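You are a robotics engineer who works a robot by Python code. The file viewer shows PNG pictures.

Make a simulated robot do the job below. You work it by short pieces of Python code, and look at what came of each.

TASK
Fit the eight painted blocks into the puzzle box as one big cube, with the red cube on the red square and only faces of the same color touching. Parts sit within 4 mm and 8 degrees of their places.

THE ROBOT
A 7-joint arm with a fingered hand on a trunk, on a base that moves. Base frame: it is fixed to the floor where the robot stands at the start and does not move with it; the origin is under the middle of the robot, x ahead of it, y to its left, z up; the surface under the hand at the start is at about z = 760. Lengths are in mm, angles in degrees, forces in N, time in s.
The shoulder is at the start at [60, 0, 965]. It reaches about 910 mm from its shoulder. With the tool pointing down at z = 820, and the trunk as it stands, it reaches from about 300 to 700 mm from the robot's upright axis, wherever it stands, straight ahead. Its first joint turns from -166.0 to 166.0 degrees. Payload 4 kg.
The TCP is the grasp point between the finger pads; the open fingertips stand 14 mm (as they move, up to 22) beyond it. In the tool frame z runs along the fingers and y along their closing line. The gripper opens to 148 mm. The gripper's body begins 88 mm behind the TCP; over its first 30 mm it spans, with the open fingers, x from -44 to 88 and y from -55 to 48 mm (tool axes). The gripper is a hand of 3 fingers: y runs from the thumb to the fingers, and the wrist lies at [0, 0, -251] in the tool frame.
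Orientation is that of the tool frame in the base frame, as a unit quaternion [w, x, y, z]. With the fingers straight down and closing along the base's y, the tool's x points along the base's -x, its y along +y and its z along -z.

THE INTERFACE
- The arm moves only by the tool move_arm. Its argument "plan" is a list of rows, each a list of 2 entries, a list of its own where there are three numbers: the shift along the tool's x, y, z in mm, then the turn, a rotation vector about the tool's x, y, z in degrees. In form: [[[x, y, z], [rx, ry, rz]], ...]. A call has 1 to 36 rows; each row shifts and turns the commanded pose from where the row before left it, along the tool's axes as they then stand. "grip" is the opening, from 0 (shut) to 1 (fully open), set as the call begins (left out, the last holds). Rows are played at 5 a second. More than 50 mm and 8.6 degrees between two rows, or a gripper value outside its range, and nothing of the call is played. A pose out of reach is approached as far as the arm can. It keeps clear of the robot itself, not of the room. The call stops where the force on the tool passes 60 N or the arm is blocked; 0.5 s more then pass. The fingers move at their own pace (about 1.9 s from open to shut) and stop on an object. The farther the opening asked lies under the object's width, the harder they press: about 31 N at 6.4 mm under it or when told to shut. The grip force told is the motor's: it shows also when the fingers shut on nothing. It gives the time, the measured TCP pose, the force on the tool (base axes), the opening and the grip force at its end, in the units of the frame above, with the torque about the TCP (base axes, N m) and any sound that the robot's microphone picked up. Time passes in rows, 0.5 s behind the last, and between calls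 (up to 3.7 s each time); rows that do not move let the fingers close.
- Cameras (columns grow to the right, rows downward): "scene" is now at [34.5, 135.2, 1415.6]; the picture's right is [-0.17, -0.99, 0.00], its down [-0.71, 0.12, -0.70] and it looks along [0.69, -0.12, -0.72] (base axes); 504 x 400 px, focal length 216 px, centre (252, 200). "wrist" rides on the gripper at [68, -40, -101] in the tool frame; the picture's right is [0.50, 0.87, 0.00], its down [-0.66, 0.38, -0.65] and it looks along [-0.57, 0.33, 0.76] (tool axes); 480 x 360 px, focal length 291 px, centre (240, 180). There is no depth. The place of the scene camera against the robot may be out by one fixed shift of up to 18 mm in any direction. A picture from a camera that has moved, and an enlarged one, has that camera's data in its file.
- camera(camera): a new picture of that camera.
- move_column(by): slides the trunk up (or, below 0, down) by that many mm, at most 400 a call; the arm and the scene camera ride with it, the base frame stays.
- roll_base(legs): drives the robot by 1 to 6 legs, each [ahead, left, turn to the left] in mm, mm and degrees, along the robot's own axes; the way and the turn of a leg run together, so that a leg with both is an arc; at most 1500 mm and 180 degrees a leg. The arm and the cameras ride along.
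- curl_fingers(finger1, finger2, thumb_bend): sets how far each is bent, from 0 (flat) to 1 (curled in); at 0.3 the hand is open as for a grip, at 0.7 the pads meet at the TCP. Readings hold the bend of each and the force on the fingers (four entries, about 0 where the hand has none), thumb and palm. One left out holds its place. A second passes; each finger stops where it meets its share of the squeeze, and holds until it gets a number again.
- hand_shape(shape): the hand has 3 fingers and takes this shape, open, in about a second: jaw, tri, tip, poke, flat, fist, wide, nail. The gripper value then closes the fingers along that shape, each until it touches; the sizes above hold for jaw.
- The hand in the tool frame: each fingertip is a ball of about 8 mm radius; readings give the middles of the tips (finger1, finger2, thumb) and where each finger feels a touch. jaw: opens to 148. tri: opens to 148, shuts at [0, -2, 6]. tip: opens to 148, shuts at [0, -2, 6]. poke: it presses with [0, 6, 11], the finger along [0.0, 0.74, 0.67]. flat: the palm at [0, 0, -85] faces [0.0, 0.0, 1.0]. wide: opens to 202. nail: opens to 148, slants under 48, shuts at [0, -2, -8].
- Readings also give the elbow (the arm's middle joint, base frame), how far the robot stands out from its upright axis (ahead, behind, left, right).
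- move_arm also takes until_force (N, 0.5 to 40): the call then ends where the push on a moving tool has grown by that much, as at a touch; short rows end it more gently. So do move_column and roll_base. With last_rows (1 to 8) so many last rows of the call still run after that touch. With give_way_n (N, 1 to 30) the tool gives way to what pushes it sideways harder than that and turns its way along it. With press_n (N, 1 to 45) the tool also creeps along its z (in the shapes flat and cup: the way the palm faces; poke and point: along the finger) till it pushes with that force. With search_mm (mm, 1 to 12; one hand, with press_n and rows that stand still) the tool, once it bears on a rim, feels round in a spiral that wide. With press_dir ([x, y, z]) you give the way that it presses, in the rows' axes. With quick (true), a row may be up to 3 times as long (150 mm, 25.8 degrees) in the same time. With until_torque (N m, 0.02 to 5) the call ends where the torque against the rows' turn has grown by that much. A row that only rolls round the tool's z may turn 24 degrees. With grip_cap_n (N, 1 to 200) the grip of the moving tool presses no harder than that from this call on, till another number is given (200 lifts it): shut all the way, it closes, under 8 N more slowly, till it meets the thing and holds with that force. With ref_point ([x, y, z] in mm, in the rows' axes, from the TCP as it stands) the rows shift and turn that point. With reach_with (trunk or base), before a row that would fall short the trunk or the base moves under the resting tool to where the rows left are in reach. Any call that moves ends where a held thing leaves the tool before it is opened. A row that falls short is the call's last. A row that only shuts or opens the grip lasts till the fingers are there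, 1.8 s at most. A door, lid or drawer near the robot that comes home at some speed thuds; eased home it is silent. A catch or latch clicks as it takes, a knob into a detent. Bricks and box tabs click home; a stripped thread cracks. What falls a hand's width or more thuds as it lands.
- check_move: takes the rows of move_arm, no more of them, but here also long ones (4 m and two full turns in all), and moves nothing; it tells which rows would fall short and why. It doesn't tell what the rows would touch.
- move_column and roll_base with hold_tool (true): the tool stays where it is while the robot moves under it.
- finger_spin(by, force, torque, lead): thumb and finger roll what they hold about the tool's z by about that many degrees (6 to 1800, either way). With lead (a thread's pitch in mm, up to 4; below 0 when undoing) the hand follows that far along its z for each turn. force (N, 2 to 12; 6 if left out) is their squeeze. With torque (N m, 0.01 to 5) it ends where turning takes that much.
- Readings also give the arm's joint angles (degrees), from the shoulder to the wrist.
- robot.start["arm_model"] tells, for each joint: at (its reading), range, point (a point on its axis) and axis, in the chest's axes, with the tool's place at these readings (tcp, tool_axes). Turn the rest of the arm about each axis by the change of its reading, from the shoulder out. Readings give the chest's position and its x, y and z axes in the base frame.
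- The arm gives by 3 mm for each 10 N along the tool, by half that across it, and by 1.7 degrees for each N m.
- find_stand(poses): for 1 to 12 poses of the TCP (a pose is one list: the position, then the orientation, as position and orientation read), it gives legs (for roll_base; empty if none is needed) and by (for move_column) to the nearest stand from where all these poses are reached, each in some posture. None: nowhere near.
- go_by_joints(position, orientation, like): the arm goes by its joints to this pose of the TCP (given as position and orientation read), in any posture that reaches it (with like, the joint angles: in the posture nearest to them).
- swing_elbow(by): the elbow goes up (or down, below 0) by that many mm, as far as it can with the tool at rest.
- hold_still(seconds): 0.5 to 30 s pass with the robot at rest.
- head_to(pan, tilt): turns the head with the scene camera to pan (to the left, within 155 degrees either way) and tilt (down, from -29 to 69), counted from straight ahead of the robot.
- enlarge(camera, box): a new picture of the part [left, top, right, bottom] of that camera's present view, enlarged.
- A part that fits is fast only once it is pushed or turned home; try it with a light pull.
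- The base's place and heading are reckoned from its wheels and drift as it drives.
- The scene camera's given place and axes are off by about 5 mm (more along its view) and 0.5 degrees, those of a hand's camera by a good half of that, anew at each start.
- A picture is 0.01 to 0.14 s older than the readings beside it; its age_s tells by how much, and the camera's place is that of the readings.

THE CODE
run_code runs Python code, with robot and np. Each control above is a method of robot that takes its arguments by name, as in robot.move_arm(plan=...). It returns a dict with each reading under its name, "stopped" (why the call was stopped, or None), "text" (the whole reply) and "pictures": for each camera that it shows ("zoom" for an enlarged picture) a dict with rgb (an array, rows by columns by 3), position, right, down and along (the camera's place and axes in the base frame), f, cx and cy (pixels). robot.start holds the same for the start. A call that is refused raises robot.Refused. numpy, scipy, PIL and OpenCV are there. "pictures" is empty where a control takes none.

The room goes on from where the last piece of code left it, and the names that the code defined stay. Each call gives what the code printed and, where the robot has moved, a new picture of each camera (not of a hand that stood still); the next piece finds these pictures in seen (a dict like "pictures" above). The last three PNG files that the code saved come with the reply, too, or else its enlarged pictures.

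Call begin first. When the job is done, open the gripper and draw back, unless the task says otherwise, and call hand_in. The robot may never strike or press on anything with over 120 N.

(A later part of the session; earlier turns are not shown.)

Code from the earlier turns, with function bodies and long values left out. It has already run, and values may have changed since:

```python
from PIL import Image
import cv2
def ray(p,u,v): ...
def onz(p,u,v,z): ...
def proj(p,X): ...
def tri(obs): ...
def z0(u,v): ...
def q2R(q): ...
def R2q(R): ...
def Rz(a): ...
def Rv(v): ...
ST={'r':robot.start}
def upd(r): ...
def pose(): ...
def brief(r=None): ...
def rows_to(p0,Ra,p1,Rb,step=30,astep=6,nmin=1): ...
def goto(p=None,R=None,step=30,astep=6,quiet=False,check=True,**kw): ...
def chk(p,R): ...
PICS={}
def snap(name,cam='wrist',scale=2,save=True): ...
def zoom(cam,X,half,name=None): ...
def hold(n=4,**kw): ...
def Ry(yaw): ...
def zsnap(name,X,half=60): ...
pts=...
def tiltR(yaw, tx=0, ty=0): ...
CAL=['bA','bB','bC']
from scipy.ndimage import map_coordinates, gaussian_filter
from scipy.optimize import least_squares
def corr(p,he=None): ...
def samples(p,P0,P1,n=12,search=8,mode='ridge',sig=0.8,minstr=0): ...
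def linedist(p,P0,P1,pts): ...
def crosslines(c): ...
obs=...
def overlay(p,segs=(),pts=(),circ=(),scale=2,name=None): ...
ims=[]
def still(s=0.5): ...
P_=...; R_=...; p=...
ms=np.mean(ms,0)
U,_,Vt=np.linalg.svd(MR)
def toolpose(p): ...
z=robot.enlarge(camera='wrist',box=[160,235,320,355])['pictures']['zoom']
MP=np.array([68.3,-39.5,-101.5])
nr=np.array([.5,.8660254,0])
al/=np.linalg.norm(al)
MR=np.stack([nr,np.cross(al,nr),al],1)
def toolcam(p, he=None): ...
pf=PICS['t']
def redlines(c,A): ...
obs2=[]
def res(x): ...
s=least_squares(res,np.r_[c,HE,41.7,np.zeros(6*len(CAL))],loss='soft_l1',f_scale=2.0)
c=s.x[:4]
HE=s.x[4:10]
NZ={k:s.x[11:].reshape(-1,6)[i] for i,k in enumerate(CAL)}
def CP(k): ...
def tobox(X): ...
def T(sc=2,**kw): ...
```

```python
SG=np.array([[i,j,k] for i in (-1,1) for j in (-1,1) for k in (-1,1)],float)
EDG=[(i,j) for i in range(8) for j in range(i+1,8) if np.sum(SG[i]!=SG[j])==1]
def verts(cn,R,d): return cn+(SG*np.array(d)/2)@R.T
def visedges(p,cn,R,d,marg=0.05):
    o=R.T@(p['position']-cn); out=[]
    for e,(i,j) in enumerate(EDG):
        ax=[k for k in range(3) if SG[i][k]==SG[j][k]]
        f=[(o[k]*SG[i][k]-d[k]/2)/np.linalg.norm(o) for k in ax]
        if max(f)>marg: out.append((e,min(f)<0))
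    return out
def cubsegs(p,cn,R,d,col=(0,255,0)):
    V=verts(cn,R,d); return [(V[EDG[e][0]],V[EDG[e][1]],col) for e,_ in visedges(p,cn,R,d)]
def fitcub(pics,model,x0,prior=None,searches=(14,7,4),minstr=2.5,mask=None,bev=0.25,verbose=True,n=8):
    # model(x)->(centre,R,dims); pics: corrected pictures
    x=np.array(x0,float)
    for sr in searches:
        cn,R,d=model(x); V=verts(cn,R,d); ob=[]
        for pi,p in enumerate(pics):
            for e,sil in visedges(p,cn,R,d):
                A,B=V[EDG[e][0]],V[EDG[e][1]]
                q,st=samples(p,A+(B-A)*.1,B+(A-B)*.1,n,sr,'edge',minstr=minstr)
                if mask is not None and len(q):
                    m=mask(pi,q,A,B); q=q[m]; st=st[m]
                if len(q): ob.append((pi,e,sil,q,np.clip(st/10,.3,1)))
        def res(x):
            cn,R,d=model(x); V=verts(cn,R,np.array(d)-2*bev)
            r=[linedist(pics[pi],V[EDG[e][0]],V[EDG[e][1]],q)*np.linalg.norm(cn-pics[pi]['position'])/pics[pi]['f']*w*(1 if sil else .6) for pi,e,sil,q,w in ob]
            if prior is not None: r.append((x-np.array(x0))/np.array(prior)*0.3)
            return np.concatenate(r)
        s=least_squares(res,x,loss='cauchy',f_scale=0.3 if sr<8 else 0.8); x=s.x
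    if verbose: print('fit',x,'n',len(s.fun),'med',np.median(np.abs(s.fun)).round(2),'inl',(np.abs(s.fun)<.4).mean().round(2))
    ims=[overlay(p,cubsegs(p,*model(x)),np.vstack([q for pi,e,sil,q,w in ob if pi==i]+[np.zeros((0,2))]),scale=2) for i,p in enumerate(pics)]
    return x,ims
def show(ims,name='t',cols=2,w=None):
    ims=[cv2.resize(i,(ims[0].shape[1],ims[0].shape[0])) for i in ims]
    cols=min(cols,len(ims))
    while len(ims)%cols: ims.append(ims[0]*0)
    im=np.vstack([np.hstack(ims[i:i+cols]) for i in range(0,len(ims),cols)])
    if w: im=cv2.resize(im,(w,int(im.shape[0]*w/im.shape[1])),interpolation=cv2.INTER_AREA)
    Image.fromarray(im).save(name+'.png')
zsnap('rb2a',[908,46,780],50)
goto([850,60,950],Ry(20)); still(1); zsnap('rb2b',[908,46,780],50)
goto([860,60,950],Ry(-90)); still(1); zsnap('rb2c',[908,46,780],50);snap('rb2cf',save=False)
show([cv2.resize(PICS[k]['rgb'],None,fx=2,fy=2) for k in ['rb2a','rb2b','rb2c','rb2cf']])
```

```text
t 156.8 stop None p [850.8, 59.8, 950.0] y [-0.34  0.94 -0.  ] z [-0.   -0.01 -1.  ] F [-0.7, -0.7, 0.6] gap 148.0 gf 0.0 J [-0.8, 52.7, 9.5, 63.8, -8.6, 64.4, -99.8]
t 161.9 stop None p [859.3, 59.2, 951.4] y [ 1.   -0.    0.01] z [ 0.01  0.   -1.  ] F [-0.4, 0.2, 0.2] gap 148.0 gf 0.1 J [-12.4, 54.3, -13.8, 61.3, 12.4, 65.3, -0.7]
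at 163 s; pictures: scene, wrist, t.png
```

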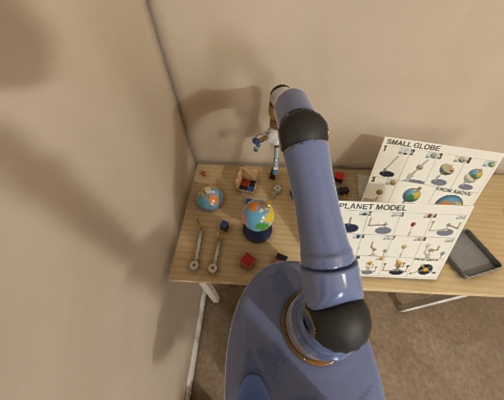

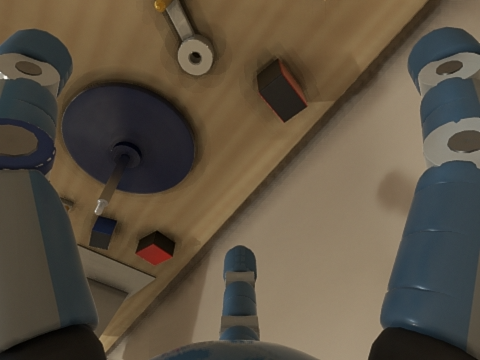

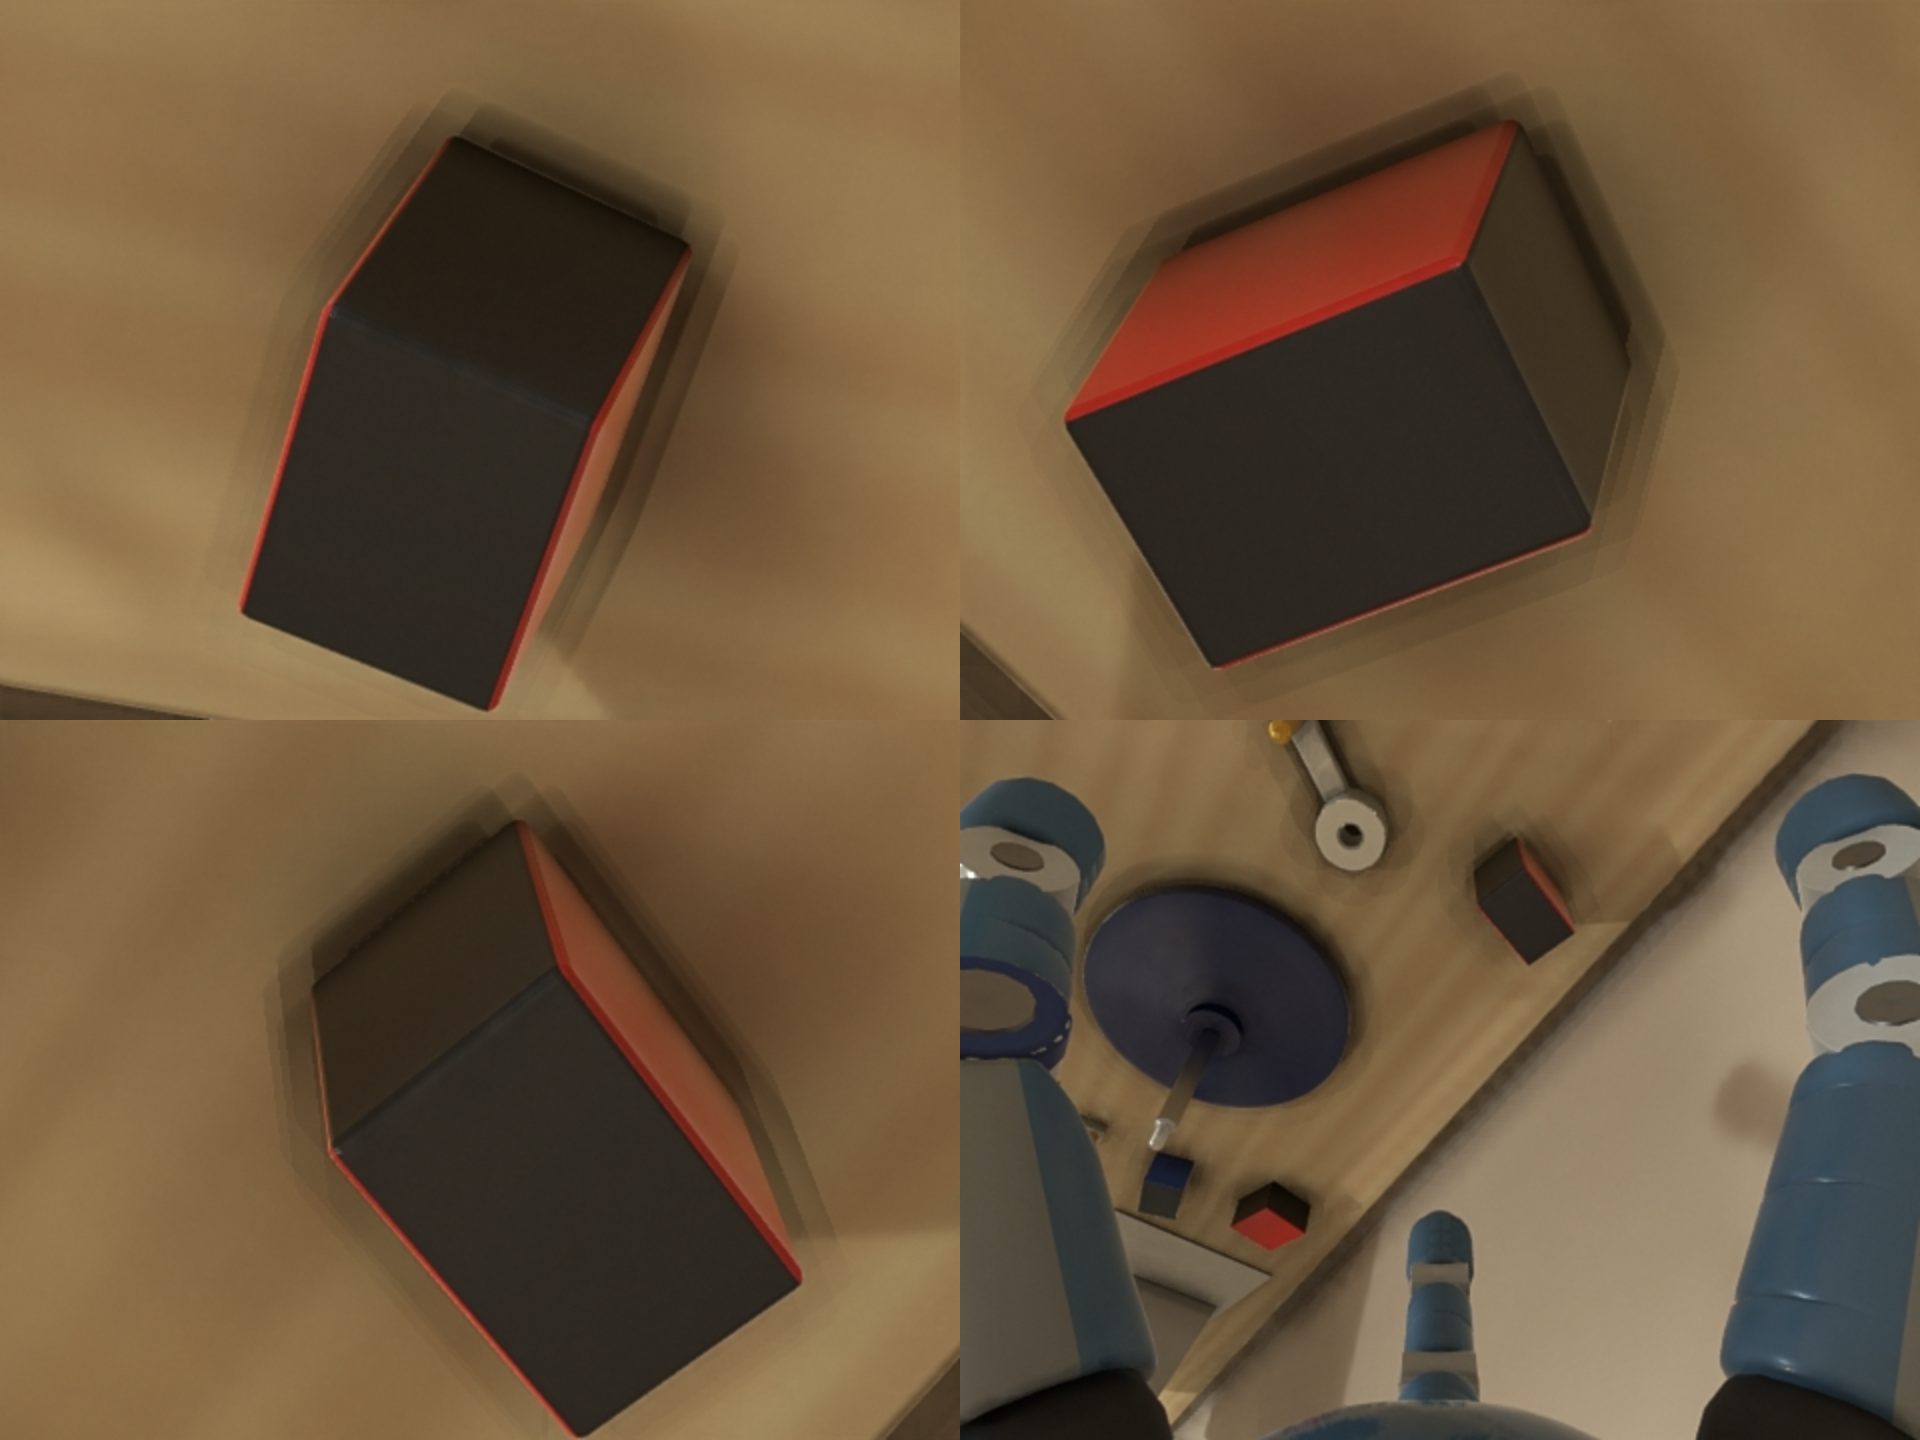

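```python
tp=[onz(CP('rb2b'),u/2,v/2,802) for u,v in [(105,420),(505,262),(632,528),(255,668)]]
print(np.array(tp))
cn=np.mean(tp,0); d=tp[0]-tp[1]; yaw=np.degrees(np.arctan2(d[1],d[0]))
x,ims=fitcub([CP(k) for k in ['rb2a','rb2b','rb2c']],lambda x:(x[:3],Rz(x[3]),x[4:7]),[cn[0],cn[1],781,yaw,42,28,42])
show(ims,cols=3,w=1920)
```

```text
[[931.76  24.65 802.  ]
 [892.95  38.56 802.  ]
 [901.98  63.4  802.  ]
 [940.54  49.77 802.  ]]
fit [917.05  44.17 779.88 -19.39  42.35  27.36  43.35] n 210 med 0.2 inl 0.89
at 163 s; pictures: t.png
```

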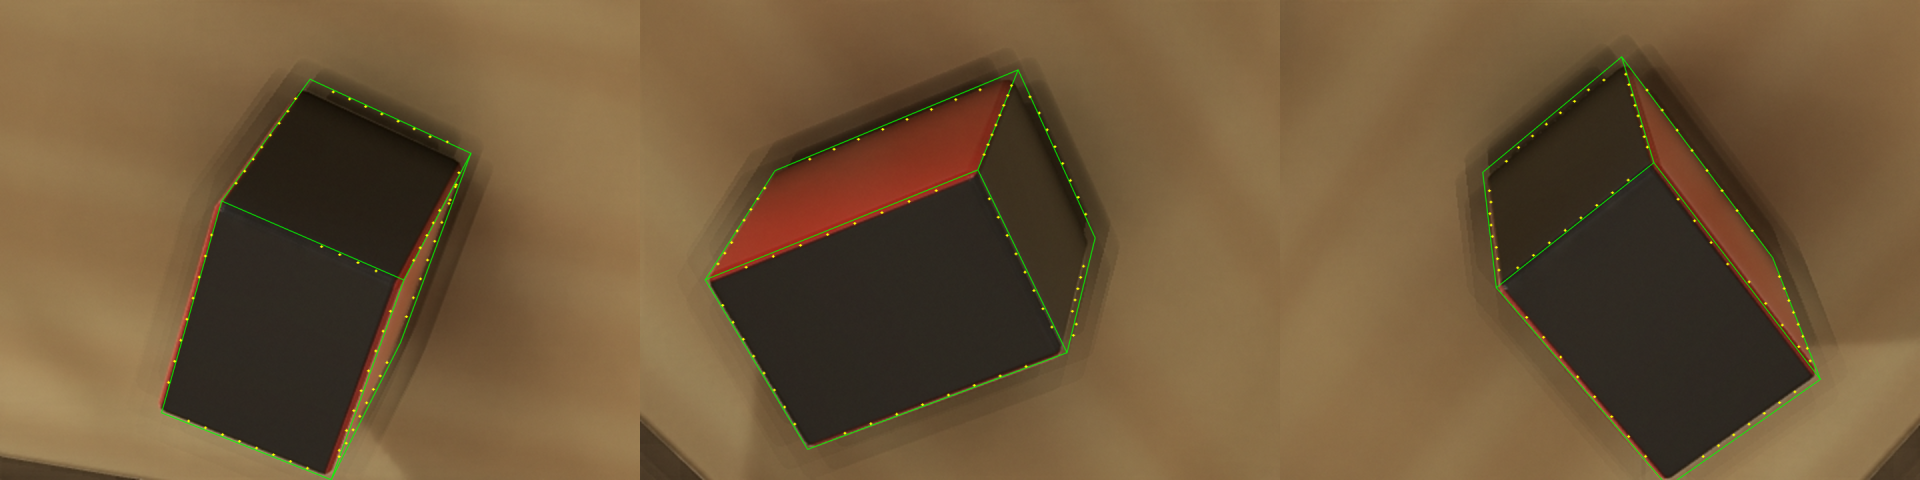

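```python
A_,B_=42.4,28.0
tc=toolcam(pf)
def onplane(p,u,v,n,d):
    o,r=ray(p,u,v); n=np.array(n,float); return o+r*(d-o@n)/(r@n)
rad1=np.array([.866,.5,0]); n1=np.array([.5,-.866,0])
for nm,(tk,td,fk,fd) in {'g.25':((66,146),(161,125),(402,148),(331,112)),'open':((8,140),(24,67),(470,141),(450,67)),'shut':((125,160),(207,147),(337,167),(278,135)),'nail.1':((64,146),(160,127),(409,148),(316,127))}.items():
    for wk,wd in [(10.5,9)]:
        a=onplane(tc,*tk,[1,0,0],wk);b=onplane(tc,*td,[1,0,0],wd);e=onplane(tc,*fk,n1,wk);f=onplane(tc,*fd,n1,wd)
        print(nm,'thumb knuckle',(-a[1]).round(1),a[2].round(1),'dip',(-b[1]).round(1),b[2].round(1),'| f1',(e@rad1).round(1),e[2].round(1),(f@rad1).round(1),f[2].round(1), 'L',np.linalg.norm(a-b).round(1),np.linalg.norm(e-f).round(1))
# side views of the hand with the scene camera
goto([600,120,1250],Rv([0,0,0])@Ry(0))
upd(robot.head_to(pan=0,tilt=35))
ims=[]
for g in (0.45,0.33,0.23):
    hold(8,grip=g); still(.5); print(ST['r']['fingertips'],ST['r']['bend'])
    P_,R_=pose(); z=zoom('scene',P_+[0,0,40],42,'hs%d'%(g*100)); z['tool']=(P_,R_); z['tips']=ST['r']['fingertips']
    w=snap('hw%d'%(g*100),save=False)
    ims+= [cv2.resize(z['rgb'],(960,720)),cv2.resize(w['rgb'],(960,720))]
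show(ims[::2]+ims[1::2],cols=3,w=2160)
```

```text
g.25 thumb knuckle 55.4 -43.1 dip 36.5 -14.2 | f1 53.4 -42.5 42.3 -10.4 L 34.5 34.1
open thumb knuckle 65.5 -48.2 dip 78.2 -16.7 | f1 65.4 -48.5 77.3 -16.0 L 33.9 34.7
shut thumb knuckle 41.7 -39.7 dip 18.8 -14.7 | f1 37.3 -40.0 22.0 -9.1 L 34.0 34.5
nail.1 thumb knuckle 55.8 -43.3 dip 36.6 -15.6 | f1 54.7 -43.5 35.8 -15.0 L 33.8 34.1
t 166.3 stop None p [601.8, 117.3, 1249.3] y [0. 1. 0.] z [-0.  0. -1.] F [-1.2, 0.2, 0.1] gap 148.0 gf 0.0 J [-16.0, 0.1, 2.7, 91.1, 0.3, 88.8, -71.0]
[[35.3, 21.5, 5.8], [-34.3, 19.9, 6.7], [0.2, -42.5, 5.6]] [0.52, 0.52, 0.51]
[[27.8, 16.1, 6.6], [-27.9, 15.7, 6.1], [0.5, -31.2, 5.9]] [0.57, 0.57, 0.57]
[[20.7, 13.3, 5.9], [-21.7, 13.6, 5.6], [-0.4, -24.9, 6.2]] [0.61, 0.61, 0.61]
at 177 s; pictures: scene, wrist
```

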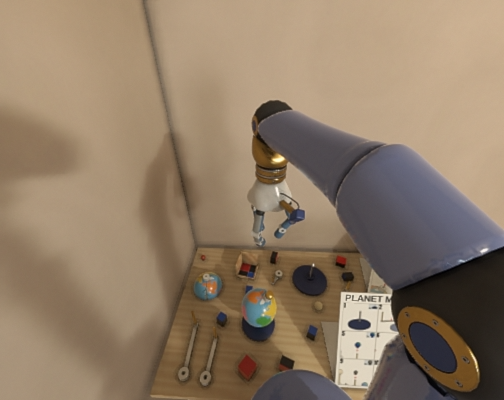

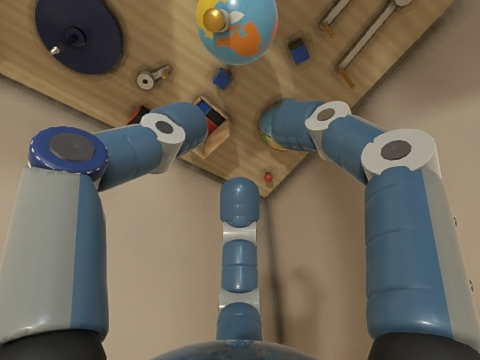

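View /workdir/runs/start0/t.png

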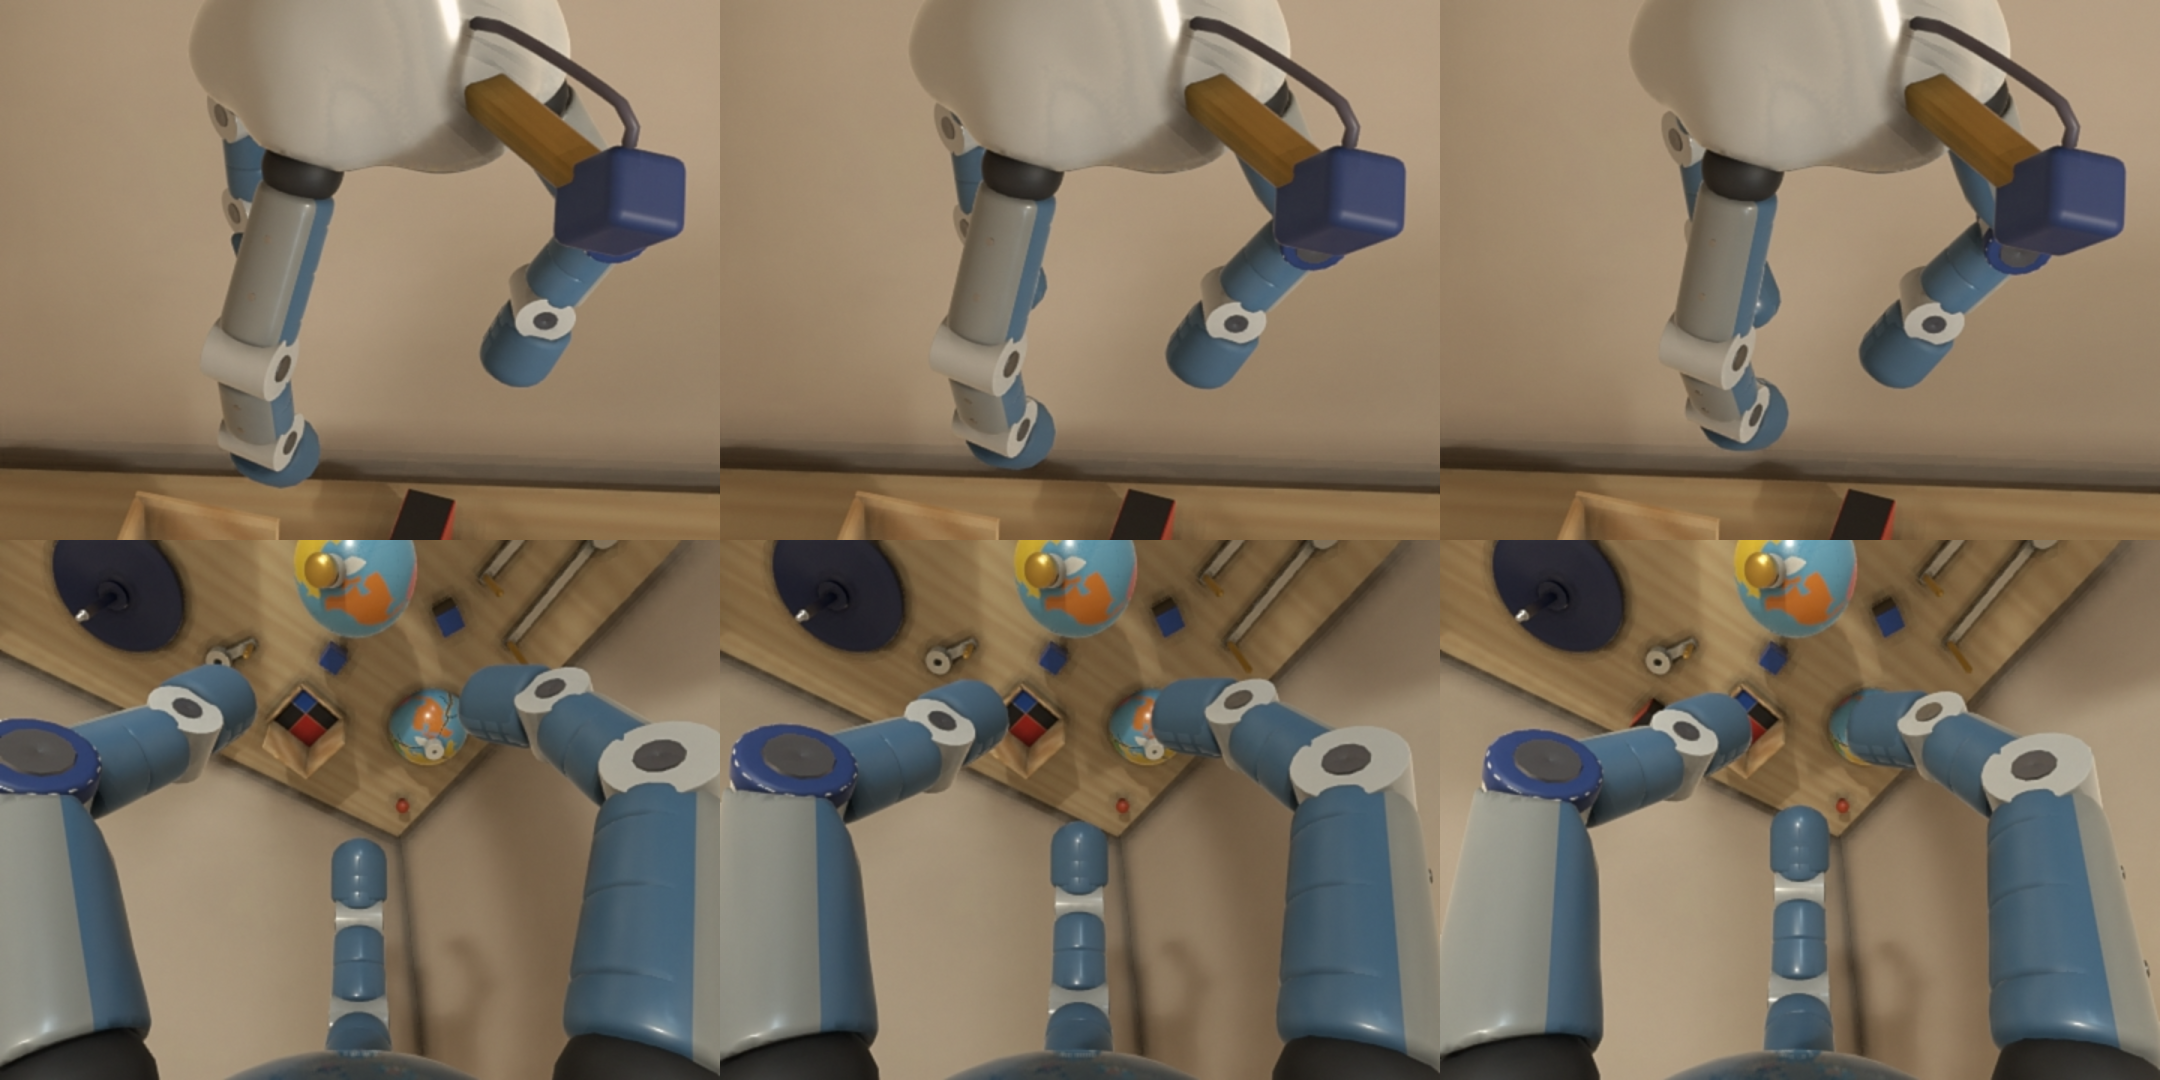

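```python
RAD=[np.array([.8660254,.5,0]),np.array([-.8660254,.5,0]),np.array([0,-1.,0])]
def fingerpts(i,rt):
    xs=[6,26.5,45,82]
    if i<2: dip=(np.interp(rt,xs,[22,42.3,56,77.3]),np.interp(rt,xs,[-9,-10.4,-13,-16])); kn=(np.interp(rt,xs,[37.3,53.4,61,65.4]),np.interp(rt,xs,[-40,-42.5,-46,-48.5]))
    else: dip=(np.interp(rt,xs,[18.8,36.5,52,78]),np.interp(rt,xs,[-14.7,-14.2,-15,-16.7])); kn=(np.interp(rt,xs,[41.7,55.4,62,65.5]),np.interp(rt,xs,[-39.7,-43,-46,-48]))
    ez=np.array([0,0,1.])
    return [RAD[i]*r+ez*z for r,z in [(rt,6),dip,kn,(34,-88)]]
def handspheres(rts):
    S=[]
    for i,rt in enumerate(rts):
        if rt is None: continue
        t,d,k,b=fingerpts(i,rt)
        S.append((*t,8,i))
        for f in np.linspace(.2,1,6): S.append((*(t+(d-t)*f),9.7,i))
        for f in np.linspace(.1,1,8): S.append((*(d+(k-d)*f),9.5+2*f,i))
        for f in np.linspace(.1,1,8): S.append((*(k+(b-k)*f),11.5,i))
    for i in range(3): S.append((*(RAD[i]*25+[0,0,-112]),28,3))
    S.append((0,0,-150,42,3)); S.append((0,0,-200,45,3)); S.append((0,0,-251,55,3))
    S.append((75,-43,-111,20,4))
    return np.array(S)
def obbdist(P,cn,R,d):
    q=np.abs((P-cn)@R)-np.array(d)/2
    return np.linalg.norm(np.maximum(q,0),axis=1)+np.minimum(q.max(1),0)
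I3=np.eye(3)
def aabb(lo,hi): lo=np.array(lo,float);hi=np.array(hi,float); return ((lo+hi)/2,I3,hi-lo)
L_=72.6
BOXP={'wallX':aabb([-6,0,0],[0,L_,69]),'wallY':aabb([-6,-6,0],[L_+6,0,69]),'rimU':aabb([L_,0,0],[L_+6,L_+6,7]),'rimV':aabb([-6,L_,0],[L_,L_+6,7]),'floor':aabb([-6,-6,-6],[L_+6,L_+6,0])}
g_=0.6
def slot(i,j,k):
    lo=[g_+(A_+.2)*i,g_+(A_+.2)*j,A_*k]; d=[B_ if i else A_,B_ if j else A_,B_ if k else A_]
    return aabb(lo,np.add(lo,d))
SL={'red':slot(0,0,0),'rba':slot(1,0,0),'rbb':slot(0,1,0),'bbs':slot(1,1,0),'rbt':slot(0,0,1),'bba':slot(1,0,1),'bbb':slot(0,1,1),'blue':slot(1,1,1)}
def clear(P,R,rts,obs):
    S=handspheres(rts); W=P+S[:,:3]@R.T; out={}
    for n,o in obs.items():
        d=obbdist(W,*o)-S[:,3]; i=d.argmin(); out[n]=(round(float(d[i]),1),int(S[i,4]))
    return out
RP=np.array([[1.,0,0],[0,-1,0],[0,0,-1]]).T   # tool axes in box frame: x=+u, y=-v
RQ=np.array([[0.,-1,0],[-1,0,0],[0,0,-1]]).T  # x=-v, y=-u
def grasp(w,l,h,dep=5,off=0):
    rf=(w/2+8)/.8660254; yc=rf/2-off
    return np.array([0,yc,6-dep+h/2]),[rf,rf,l/2-yc+8]
def test(nm,cn,Rt,w,l,h,placed,dep=5,op=3):
    b,rts=grasp(w,l,h,dep); P=cn-Rt@b
    obs=dict(BOXP); obs.update({k:SL[k] for k in placed})
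    r=clear(P,Rt,[x+op for x in rts],obs)
    print(nm,np.round(rts,1),{k:v for k,v in r.items() if v[0]<12})
for tilt in (0,10,15,20):
    Rt=Rv([0,tilt,0]); piv=np.array([69.5,A_/2+1.5,0.5])
    test('red tilt %d'%tilt,piv+Rt@np.array([-A_/2,0,A_/2]),Rt@RP,A_,A_,A_,[])
test('rba',SL['rba'][0]+[.5,.8,14],RP,B_,A_,A_,['red'])
test('rbb',SL['rbb'][0]+[.8,.5,14],RQ,B_,A_,A_,['red','rba'])
test('bbs',SL['bbs'][0]+[.5,.5,14],RP,B_,B_,A_,['red','rba','rbb'])
l1=['red','rba','rbb','bbs']
test('rbt',SL['rbt'][0]+[26,1.5,0],RP,A_,A_,B_,l1)
test('bba drop',SL['bba'][0]+[.5,.8,14],RP,B_,A_,B_,l1+['rbt'])
test('bba slide',SL['bba'][0]+[1,26,0],RQ,A_,B_,B_,l1+['rbt'])
test('bbb slide',SL['bbb'][0]+[26,1,0],RP,A_,B_,B_,l1+['rbt','bba'])
test('blue',SL['blue'][0]+[.5,.5,14],RP,B_,B_,B_,l1+['rbt','bba','bbb'])
```

```text
red tilt 0 [33.7 33.7 12.3] {'wallX': (-7.5, 1), 'wallY': (2.5, 1)}
red tilt 10 [33.7 33.7 12.3] {'wallX': (5.9, 1), 'wallY': (4.5, 1)}
red tilt 15 [33.7 33.7 12.3] {'wallY': (5.0, 1)}
red tilt 20 [33.7 33.7 12.3] {'wallY': (5.9, 1)}
rba [25.4 25.4 16.5] {'wallX': (8.9, 1), 'wallY': (3.4, 1), 'red': (1.0, 1)}
rbb [25.4 25.4 16.5] {'wallX': (3.4, 0), 'wallY': (8.9, 0), 'red': (1.0, 0), 'rba': (9.2, 2)}
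bbs [25.4 25.4  9.3] {'wallX': (8.9, 1), 'red': (7.3, 1), 'rba': (10.9, 1), 'rbb': (1.0, 1)}
rbt [33.7 33.7 12.3] {'wallX': (1.9, 1), 'wallY': (9.5, 1)}
bba drop [25.4 25.4 16.5] {'rbt': (1.0, 1)}
bba slide [33.7 33.7  5.1] {'wallY': (1.9, 0), 'rbt': (1.4, 0)}
bbb slide [33.7 33.7  5.1] {'wallX': (1.9, 1), 'rbt': (1.4, 1), 'bba': (6.7, 0)}
blue [25.4 25.4  9.3] {'rbt': (7.3, 1), 'bba': (10.9, 1), 'bbb': (1.0, 1)}
at 177 s; pictures: none, as the robot has not moved
```

```python
hold(8,grip=1.0)
goto([620,120,1150],Ry(0))
r=upd(robot.roll_base(legs=[[-180,0,0]])); brief(); print(r['robot x, y, heading'])
upd(robot.head_to(pan=-5,tilt=58))
goto([430,140,1000],Ry(0)); still(1)
snap('n1f',save=False); zsnap('n1',[478,166,781],55)
goto([440,190,1000],Ry(-60)); still(1)
snap('n2f',save=False); zsnap('n2',[478,166,781],55)
show([cv2.resize(PICS[k]['rgb'],None,fx=2,fy=2) for k in ['n1f','n1','n2f','n2']])
```

```text
t 181.6 stop None p [618.7, 122.3, 1150.8] y [-0.01  1.   -0.  ] z [ 0. -0. -1.] F [0.3, 0.1, -0.4] gap 147.2 gf 0.1 J [-15.9, 4.2, 3.1, 104.0, -0.6, 71.9, -71.2]
t 183.4 stop None p [442.7, 120.8, 1150.5] y [-0.    1.   -0.01] z [ 0.   -0.01 -1.  ] F [0.0, -0.6, 0.4] gap 147.2 gf 0.1 J [-16.0, 4.1, 3.1, 104.0, -0.6, 71.8, -71.2]
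[23.6, 2.7, -0.3]
t 186.4 stop None p [432.6, 139.5, 997.4] y [0.01 1.   0.  ] z [ 0.  0. -1.] F [-0.3, 0.1, -0.4] gap 147.2 gf 0.1 J [-17.7, 14.6, 4.7, 120.2, -1.6, 45.1, -66.6]
t 189.8 stop None p [437.4, 190.3, 1002.3] y [0.87 0.5  0.  ] z [-0.  0. -1.] F [-0.7, -0.2, 0.0] gap 147.2 gf 0.1 J [-30.9, 17.7, -2.9, 114.5, 1.4, 47.8, -3.0]
at 191 s; pictures: scene, wrist, t.png
```

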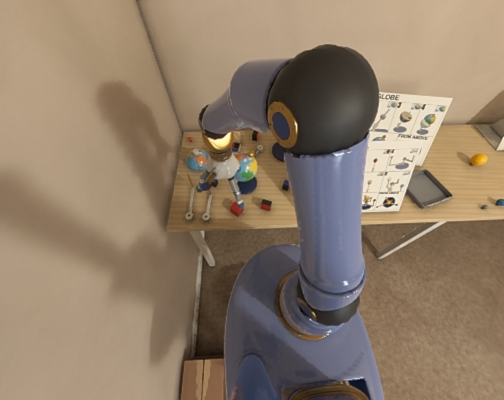

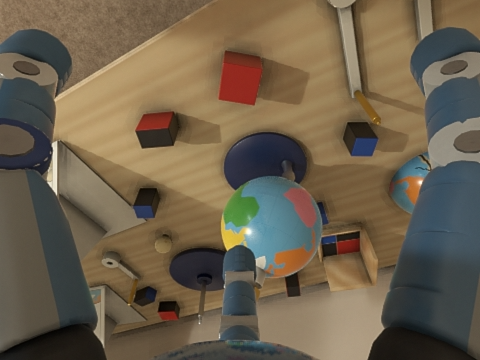

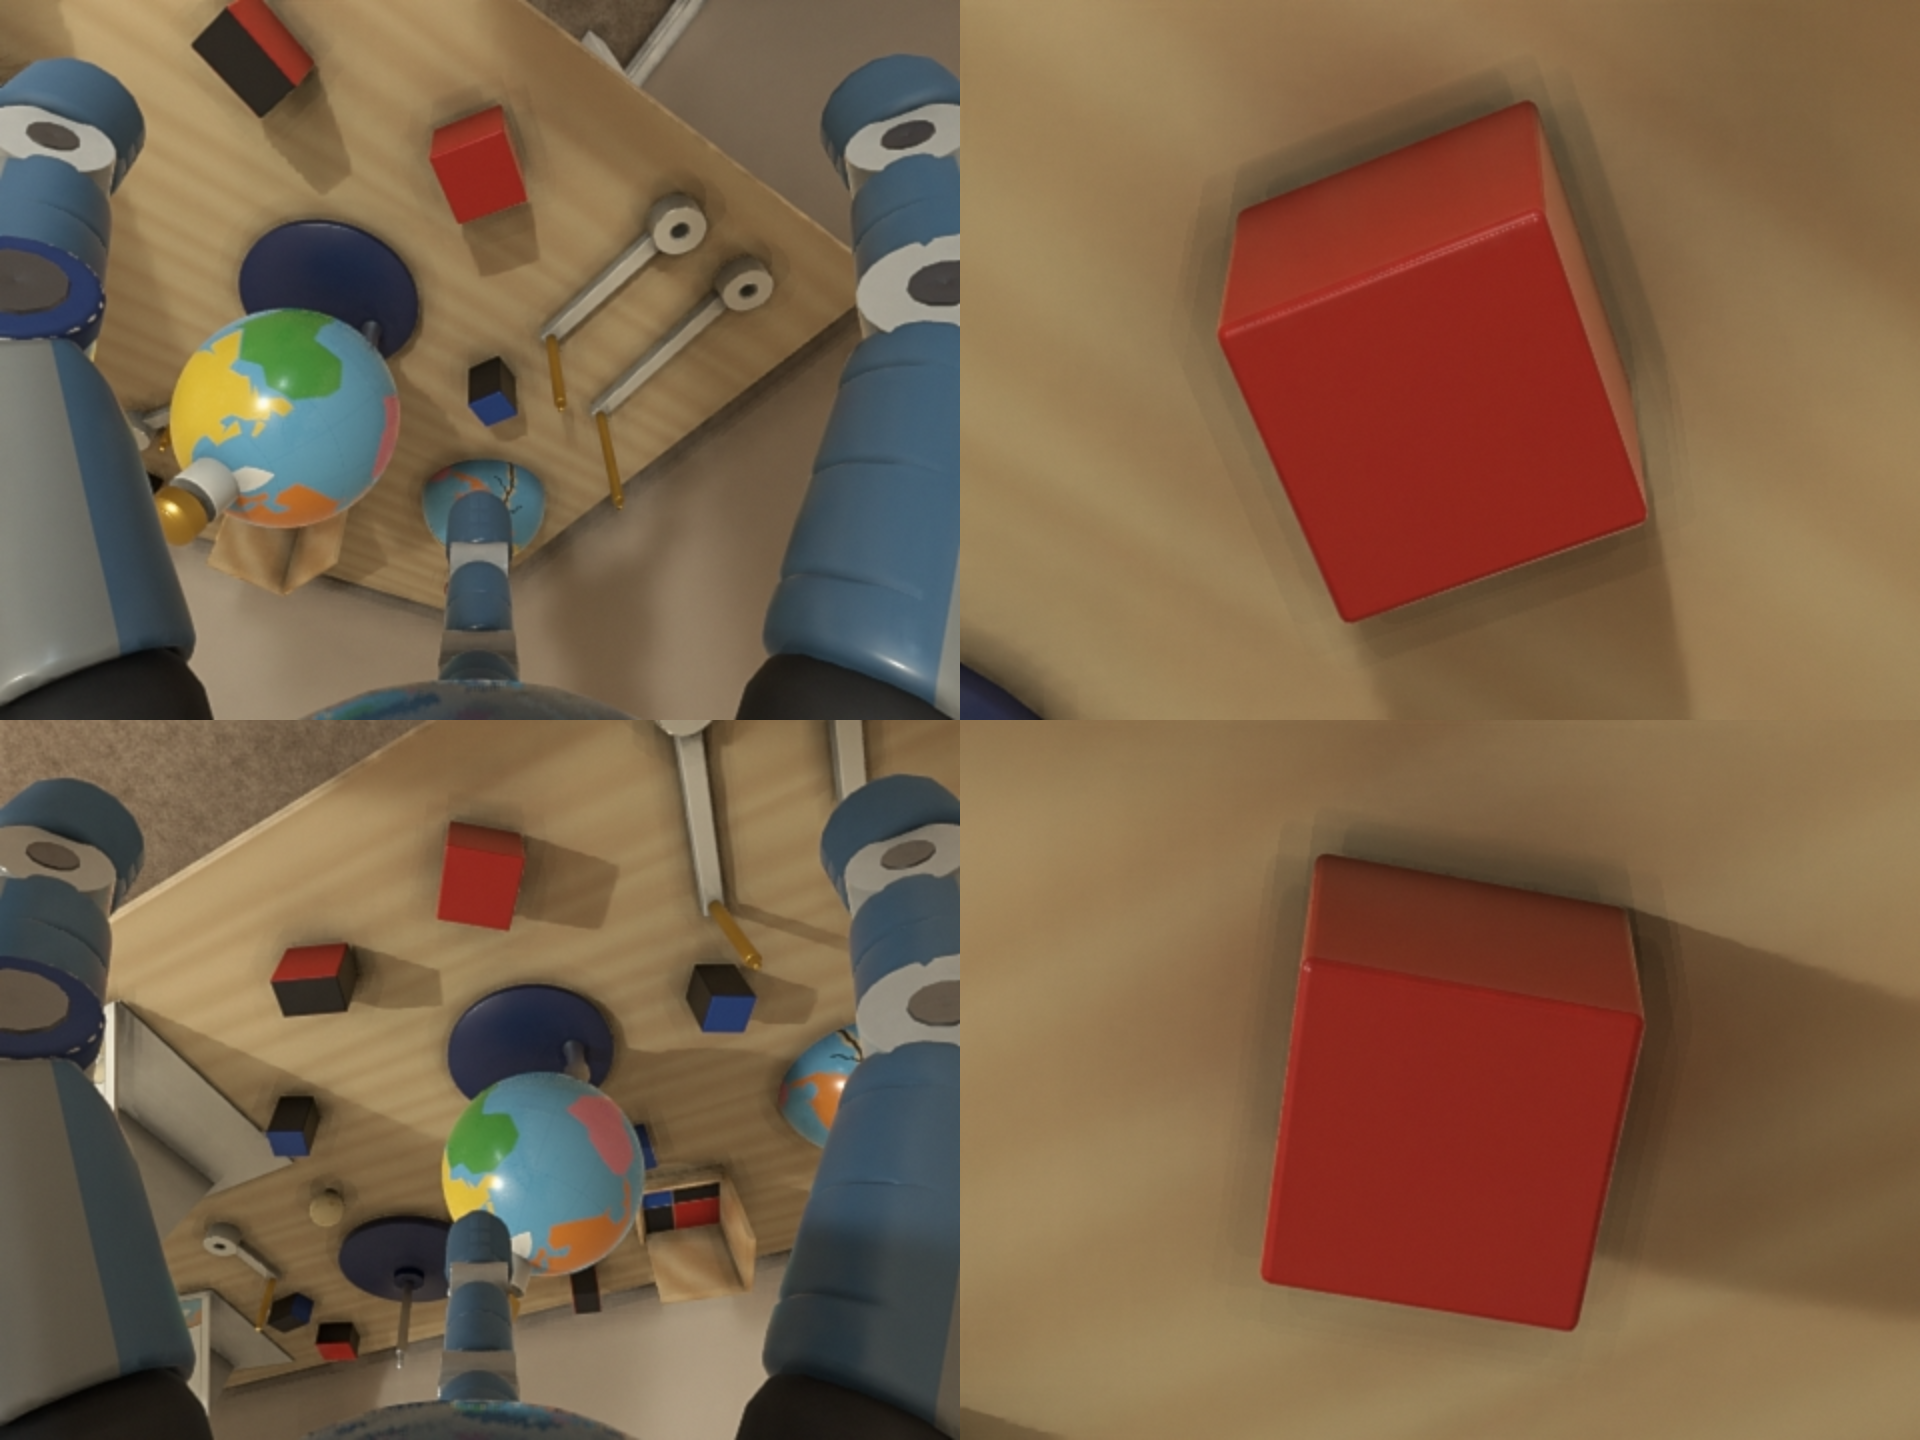

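```python
TZ=760.0
def initblock(k,px,h,sc=2):
    tp=np.array([onz(CP(k),u/sc,v/sc,TZ+h) for u,v in px]); d=tp[1]-tp[0]
    return [*tp.mean(0)[:2],np.degrees(np.arctan2(d[1],d[0]))],np.linalg.norm(d),np.linalg.norm(tp[2]-tp[1])
i0=initblock('n1',[(262,335),(578,214),(686,520),(388,622)],A_); print(i0)
x,ims=fitcub([CP(k) for k in ['n1','n2']],lambda x:(x[:3],Rz(x[3]),[x[4]]*3),[i0[0][0],i0[0][1],781,i0[0][2],42.4],bev=0.4)
show(ims)
RED=x
print('globe',T(n1f=(285,417),n2f=(543,453)), 'r', 101/2/291*np.linalg.norm(T(n1f=(285,417),n2f=(543,453))[0]-PICS['n2f']['position']))
print('pin1',T(n1f=(561,406),n2f=(757,244)),'pin1base',T(n1f=(549,335),n2f=(714,188)))
print('hub1',onz(CP('n1f'),680/2,229/2,778),'hub2',onz(CP('n1f'),747/2,289/2,778),'pin2',onz(CP('n1f'),600/2,410/2,768))
print('bb1',initblock('n2f',[(709,274),(755,275),(747,311),(703,310)],A_))
print('bb2',initblock('n2f',[(269,411),(306,412),(309,435),(275,434)],A_))
print('rb1',initblock('n2f',[(272,259),(340,257),(347,292),(283,295)],A_))
print('board',onz(CP('n2f'),120/2,282/2,760),onz(CP('n2f'),294/2,441/2,760))
print('gbase',[onz(CP('n2f'),u/2,v/2,770) for u,v in [(530,266),(448,330),(613,330)]])
```

```text
([np.float64(479.48986278087443), np.float64(165.6945989810444), np.float64(140.55977662074477)], np.float64(40.07820206517249), np.float64(40.57486716242397))
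fit [479.38 165.7  784.57 139.8   41.88] n 127 med 0.17 inl 0.87
globe (array([629.77, 124.16, 872.42]), [array([-0.1,  0.1]), array([-0. , -0.1])]) r 63.27394801284396
pin1 (array([571.68, 277.52, 839.3 ]), [array([-0.4,  0.8]), array([-0.4, -1. ])]) pin1base (array([573.68, 276.97, 765.44]), [array([-0.6,  1.1]), array([-0.5, -1.4])])
hub1 [455.12 293.2  778.  ] hub2 [466.43 362.05 778.  ] pin2 [613.98 355.12 768.  ]
bb1 ([np.float64(627.1821284635987), np.float64(260.78737762697165), np.float64(58.593817448056704)], np.float64(28.345915564284184), np.float64(27.276349945803226))
bb2 ([np.float64(580.0775455263034), np.float64(-58.93903241986007), np.float64(57.83846170838315)], np.float64(27.42093124823117), np.float64(25.594778576988755))
rb1 ([np.float64(486.76955985369625), np.float64(41.87303009720734), np.float64(61.95574552986696)], np.float64(41.07018218337102), np.float64(25.10019379325635))
board [ 439.48 -103.8   760.  ] [ 628.55 -111.57  760.  ]
gbase [array([566.34, 154.67, 770.  ]), array([584.8 ,  78.35, 770.  ]), array([644.96, 182.76, 770.  ])]
at 191 s; pictures: t.png
```

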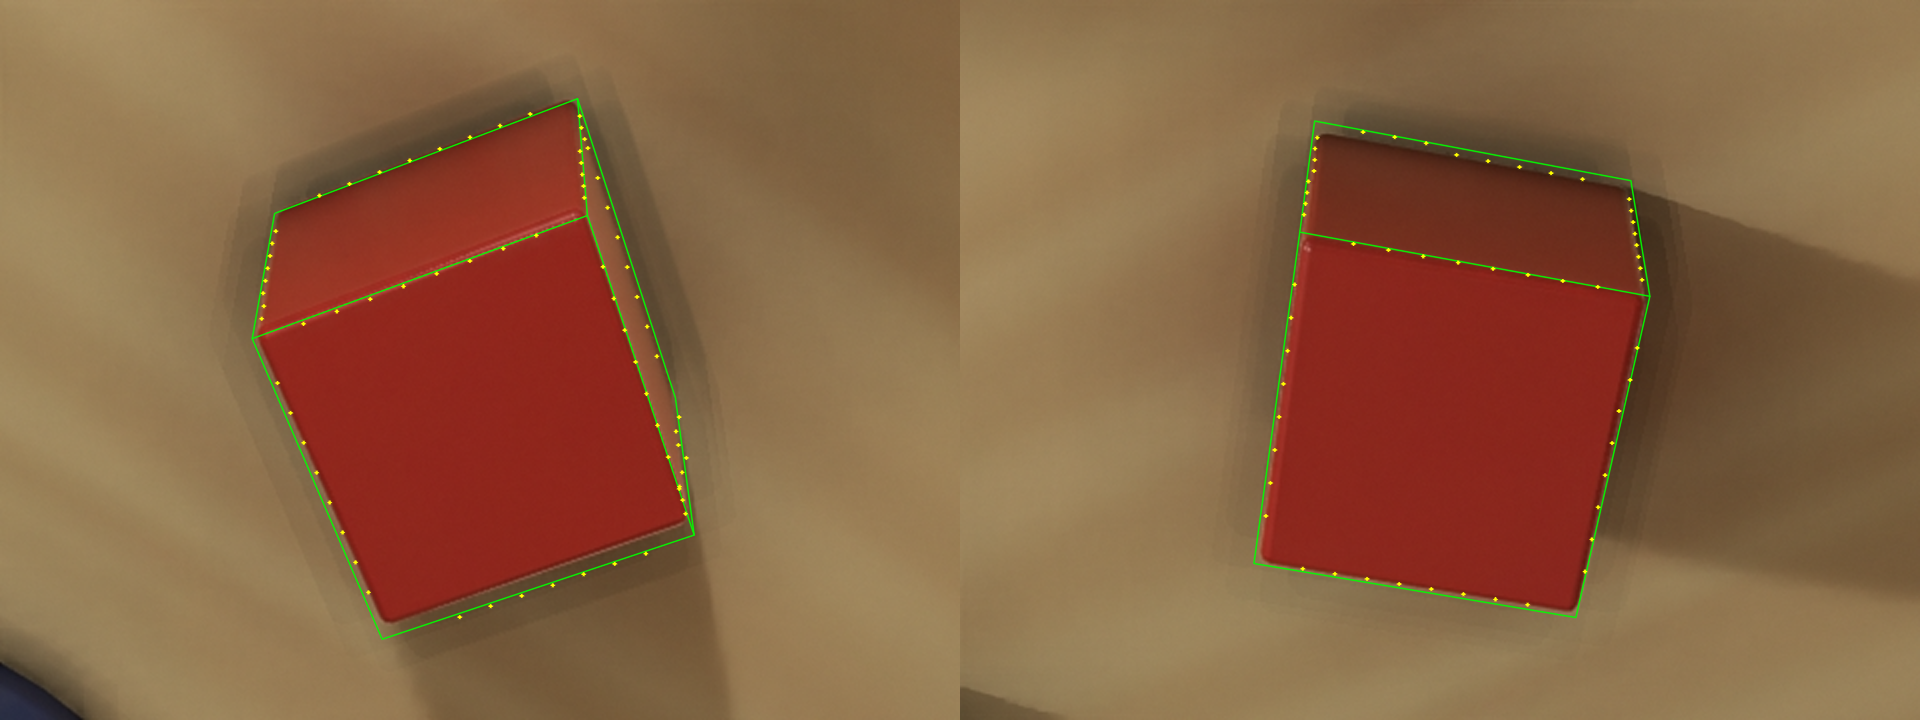

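```python
def samples(p,P0,P1,n=12,search=8,mode='ridge',sig=0.8,minstr=0):
    if mode=='edge':
        if 'feat' not in p or p['feat'][0] is not p['rgb']:
            l=np.log(p['rgb'].astype(float)+25)
            p['feat']=(p['rgb'],np.stack([l[...,1]*.7,1.5*(l[...,0]-l[...,1]),1.5*(l[...,2]-l[...,1])],-1)*100)
        img=p['feat'][1]
    else: img=p['rgb'].astype(float)
    a,b=proj(p,np.array([P0,P1])); L=np.linalg.norm(b-a)
    if L<4: return np.zeros((0,2)),np.zeros(0)
    t=(b-a)/L; nn=np.array([-t[1],t[0]])
    out=[];st=[]
    s=np.arange(-search,search+.01,0.25); w=np.linspace(-1,1,7)*max(1.5,min(5,L/n/2))
    H,W=img.shape[:2]
    for f in (np.arange(n)+.5)/n:
        c=a+(b-a)*f
        g=c[None,None]+s[:,None,None]*nn+w[None,:,None]*t-0.5
        if g[...,0].min()<0 or g[...,1].min()<0 or g[...,0].max()>W-1 or g[...,1].max()>H-1: continue
        pr=np.stack([map_coordinates(img[...,k],[g[...,1],g[...,0]],order=1).mean(1) for k in range(3)],-1)
        if mode=='ridge':
            v=gaussian_filter(pr[:,1],sig*4); v=v-np.median(v)
        else:
            v=np.linalg.norm(gaussian_filter(pr,(sig*4,0),order=(1,0)),axis=1)*4
        i=np.argmax(v[2:-2])+2
        if v[i]<minstr or i in (2,len(v)-3): continue
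        d=(v[i-1]-v[i+1])/(2*(v[i-1]-2*v[i]+v[i+1])+1e-9)
        out.append(c+nn*(s[i]+0.25*d)); st.append(v[i])
    return np.array(out).reshape(-1,2),np.array(st)
x,ims=fitcub([CP(k) for k in ['n1','n2']],lambda x:(x[:3],Rz(x[3]),[x[4]]*3),[i0[0][0],i0[0][1],781,i0[0][2],41.4],bev=0.35)
x1,_=fitcub([CP(k) for k in ['n1']],lambda x:([x[0],x[1],760+x[3]/2],Rz(x[2]),[x[3]]*3),[i0[0][0],i0[0][1],i0[0][2],41.4],bev=0.35) if 0 else (0,0)
for k in ['n1','n2']:
    _,im=fitcub([CP(k)],lambda x:(np.array([x[0],x[1],760+x[3]/2]),Rz(x[2]),[x[3]]*3),[i0[0][0],i0[0][1],i0[0][2],41.4],bev=0.35); ims+=im
for k in ['rb2a','rb2b','rb2c']:
    _,im=fitcub([CP(k)],lambda x:(np.array([x[0],x[1],760+x[3]/2]),Rz(x[2]),[x[3],x[4],x[3]]),[917,44.2,-19.4,41.5,27.6],bev=0.35,searches=(8,5,4)); ims+=im
show(ims,cols=4,w=1920)
RED=x
```

```text
fit [479.24 165.76 784.66 139.85  41.71] n 127 med 0.13 inl 0.9
fit [479.73 165.94 140.03  41.88] n 72 med 0.07 inl 0.99
fit [480.87 164.91 140.11  41.94] n 56 med 0.16 inl 1.0
fit [917.43  43.76 -19.24  41.57  27.5 ] n 71 med 0.05 inl 1.0
fit [916.35  43.93 -19.42  42.8   27.31] n 70 med 0.11 inl 1.0
fit [916.64  44.91 -19.31  42.08  27.39] n 72 med 0.09 inl 1.0
at 191 s; pictures: t.png
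```

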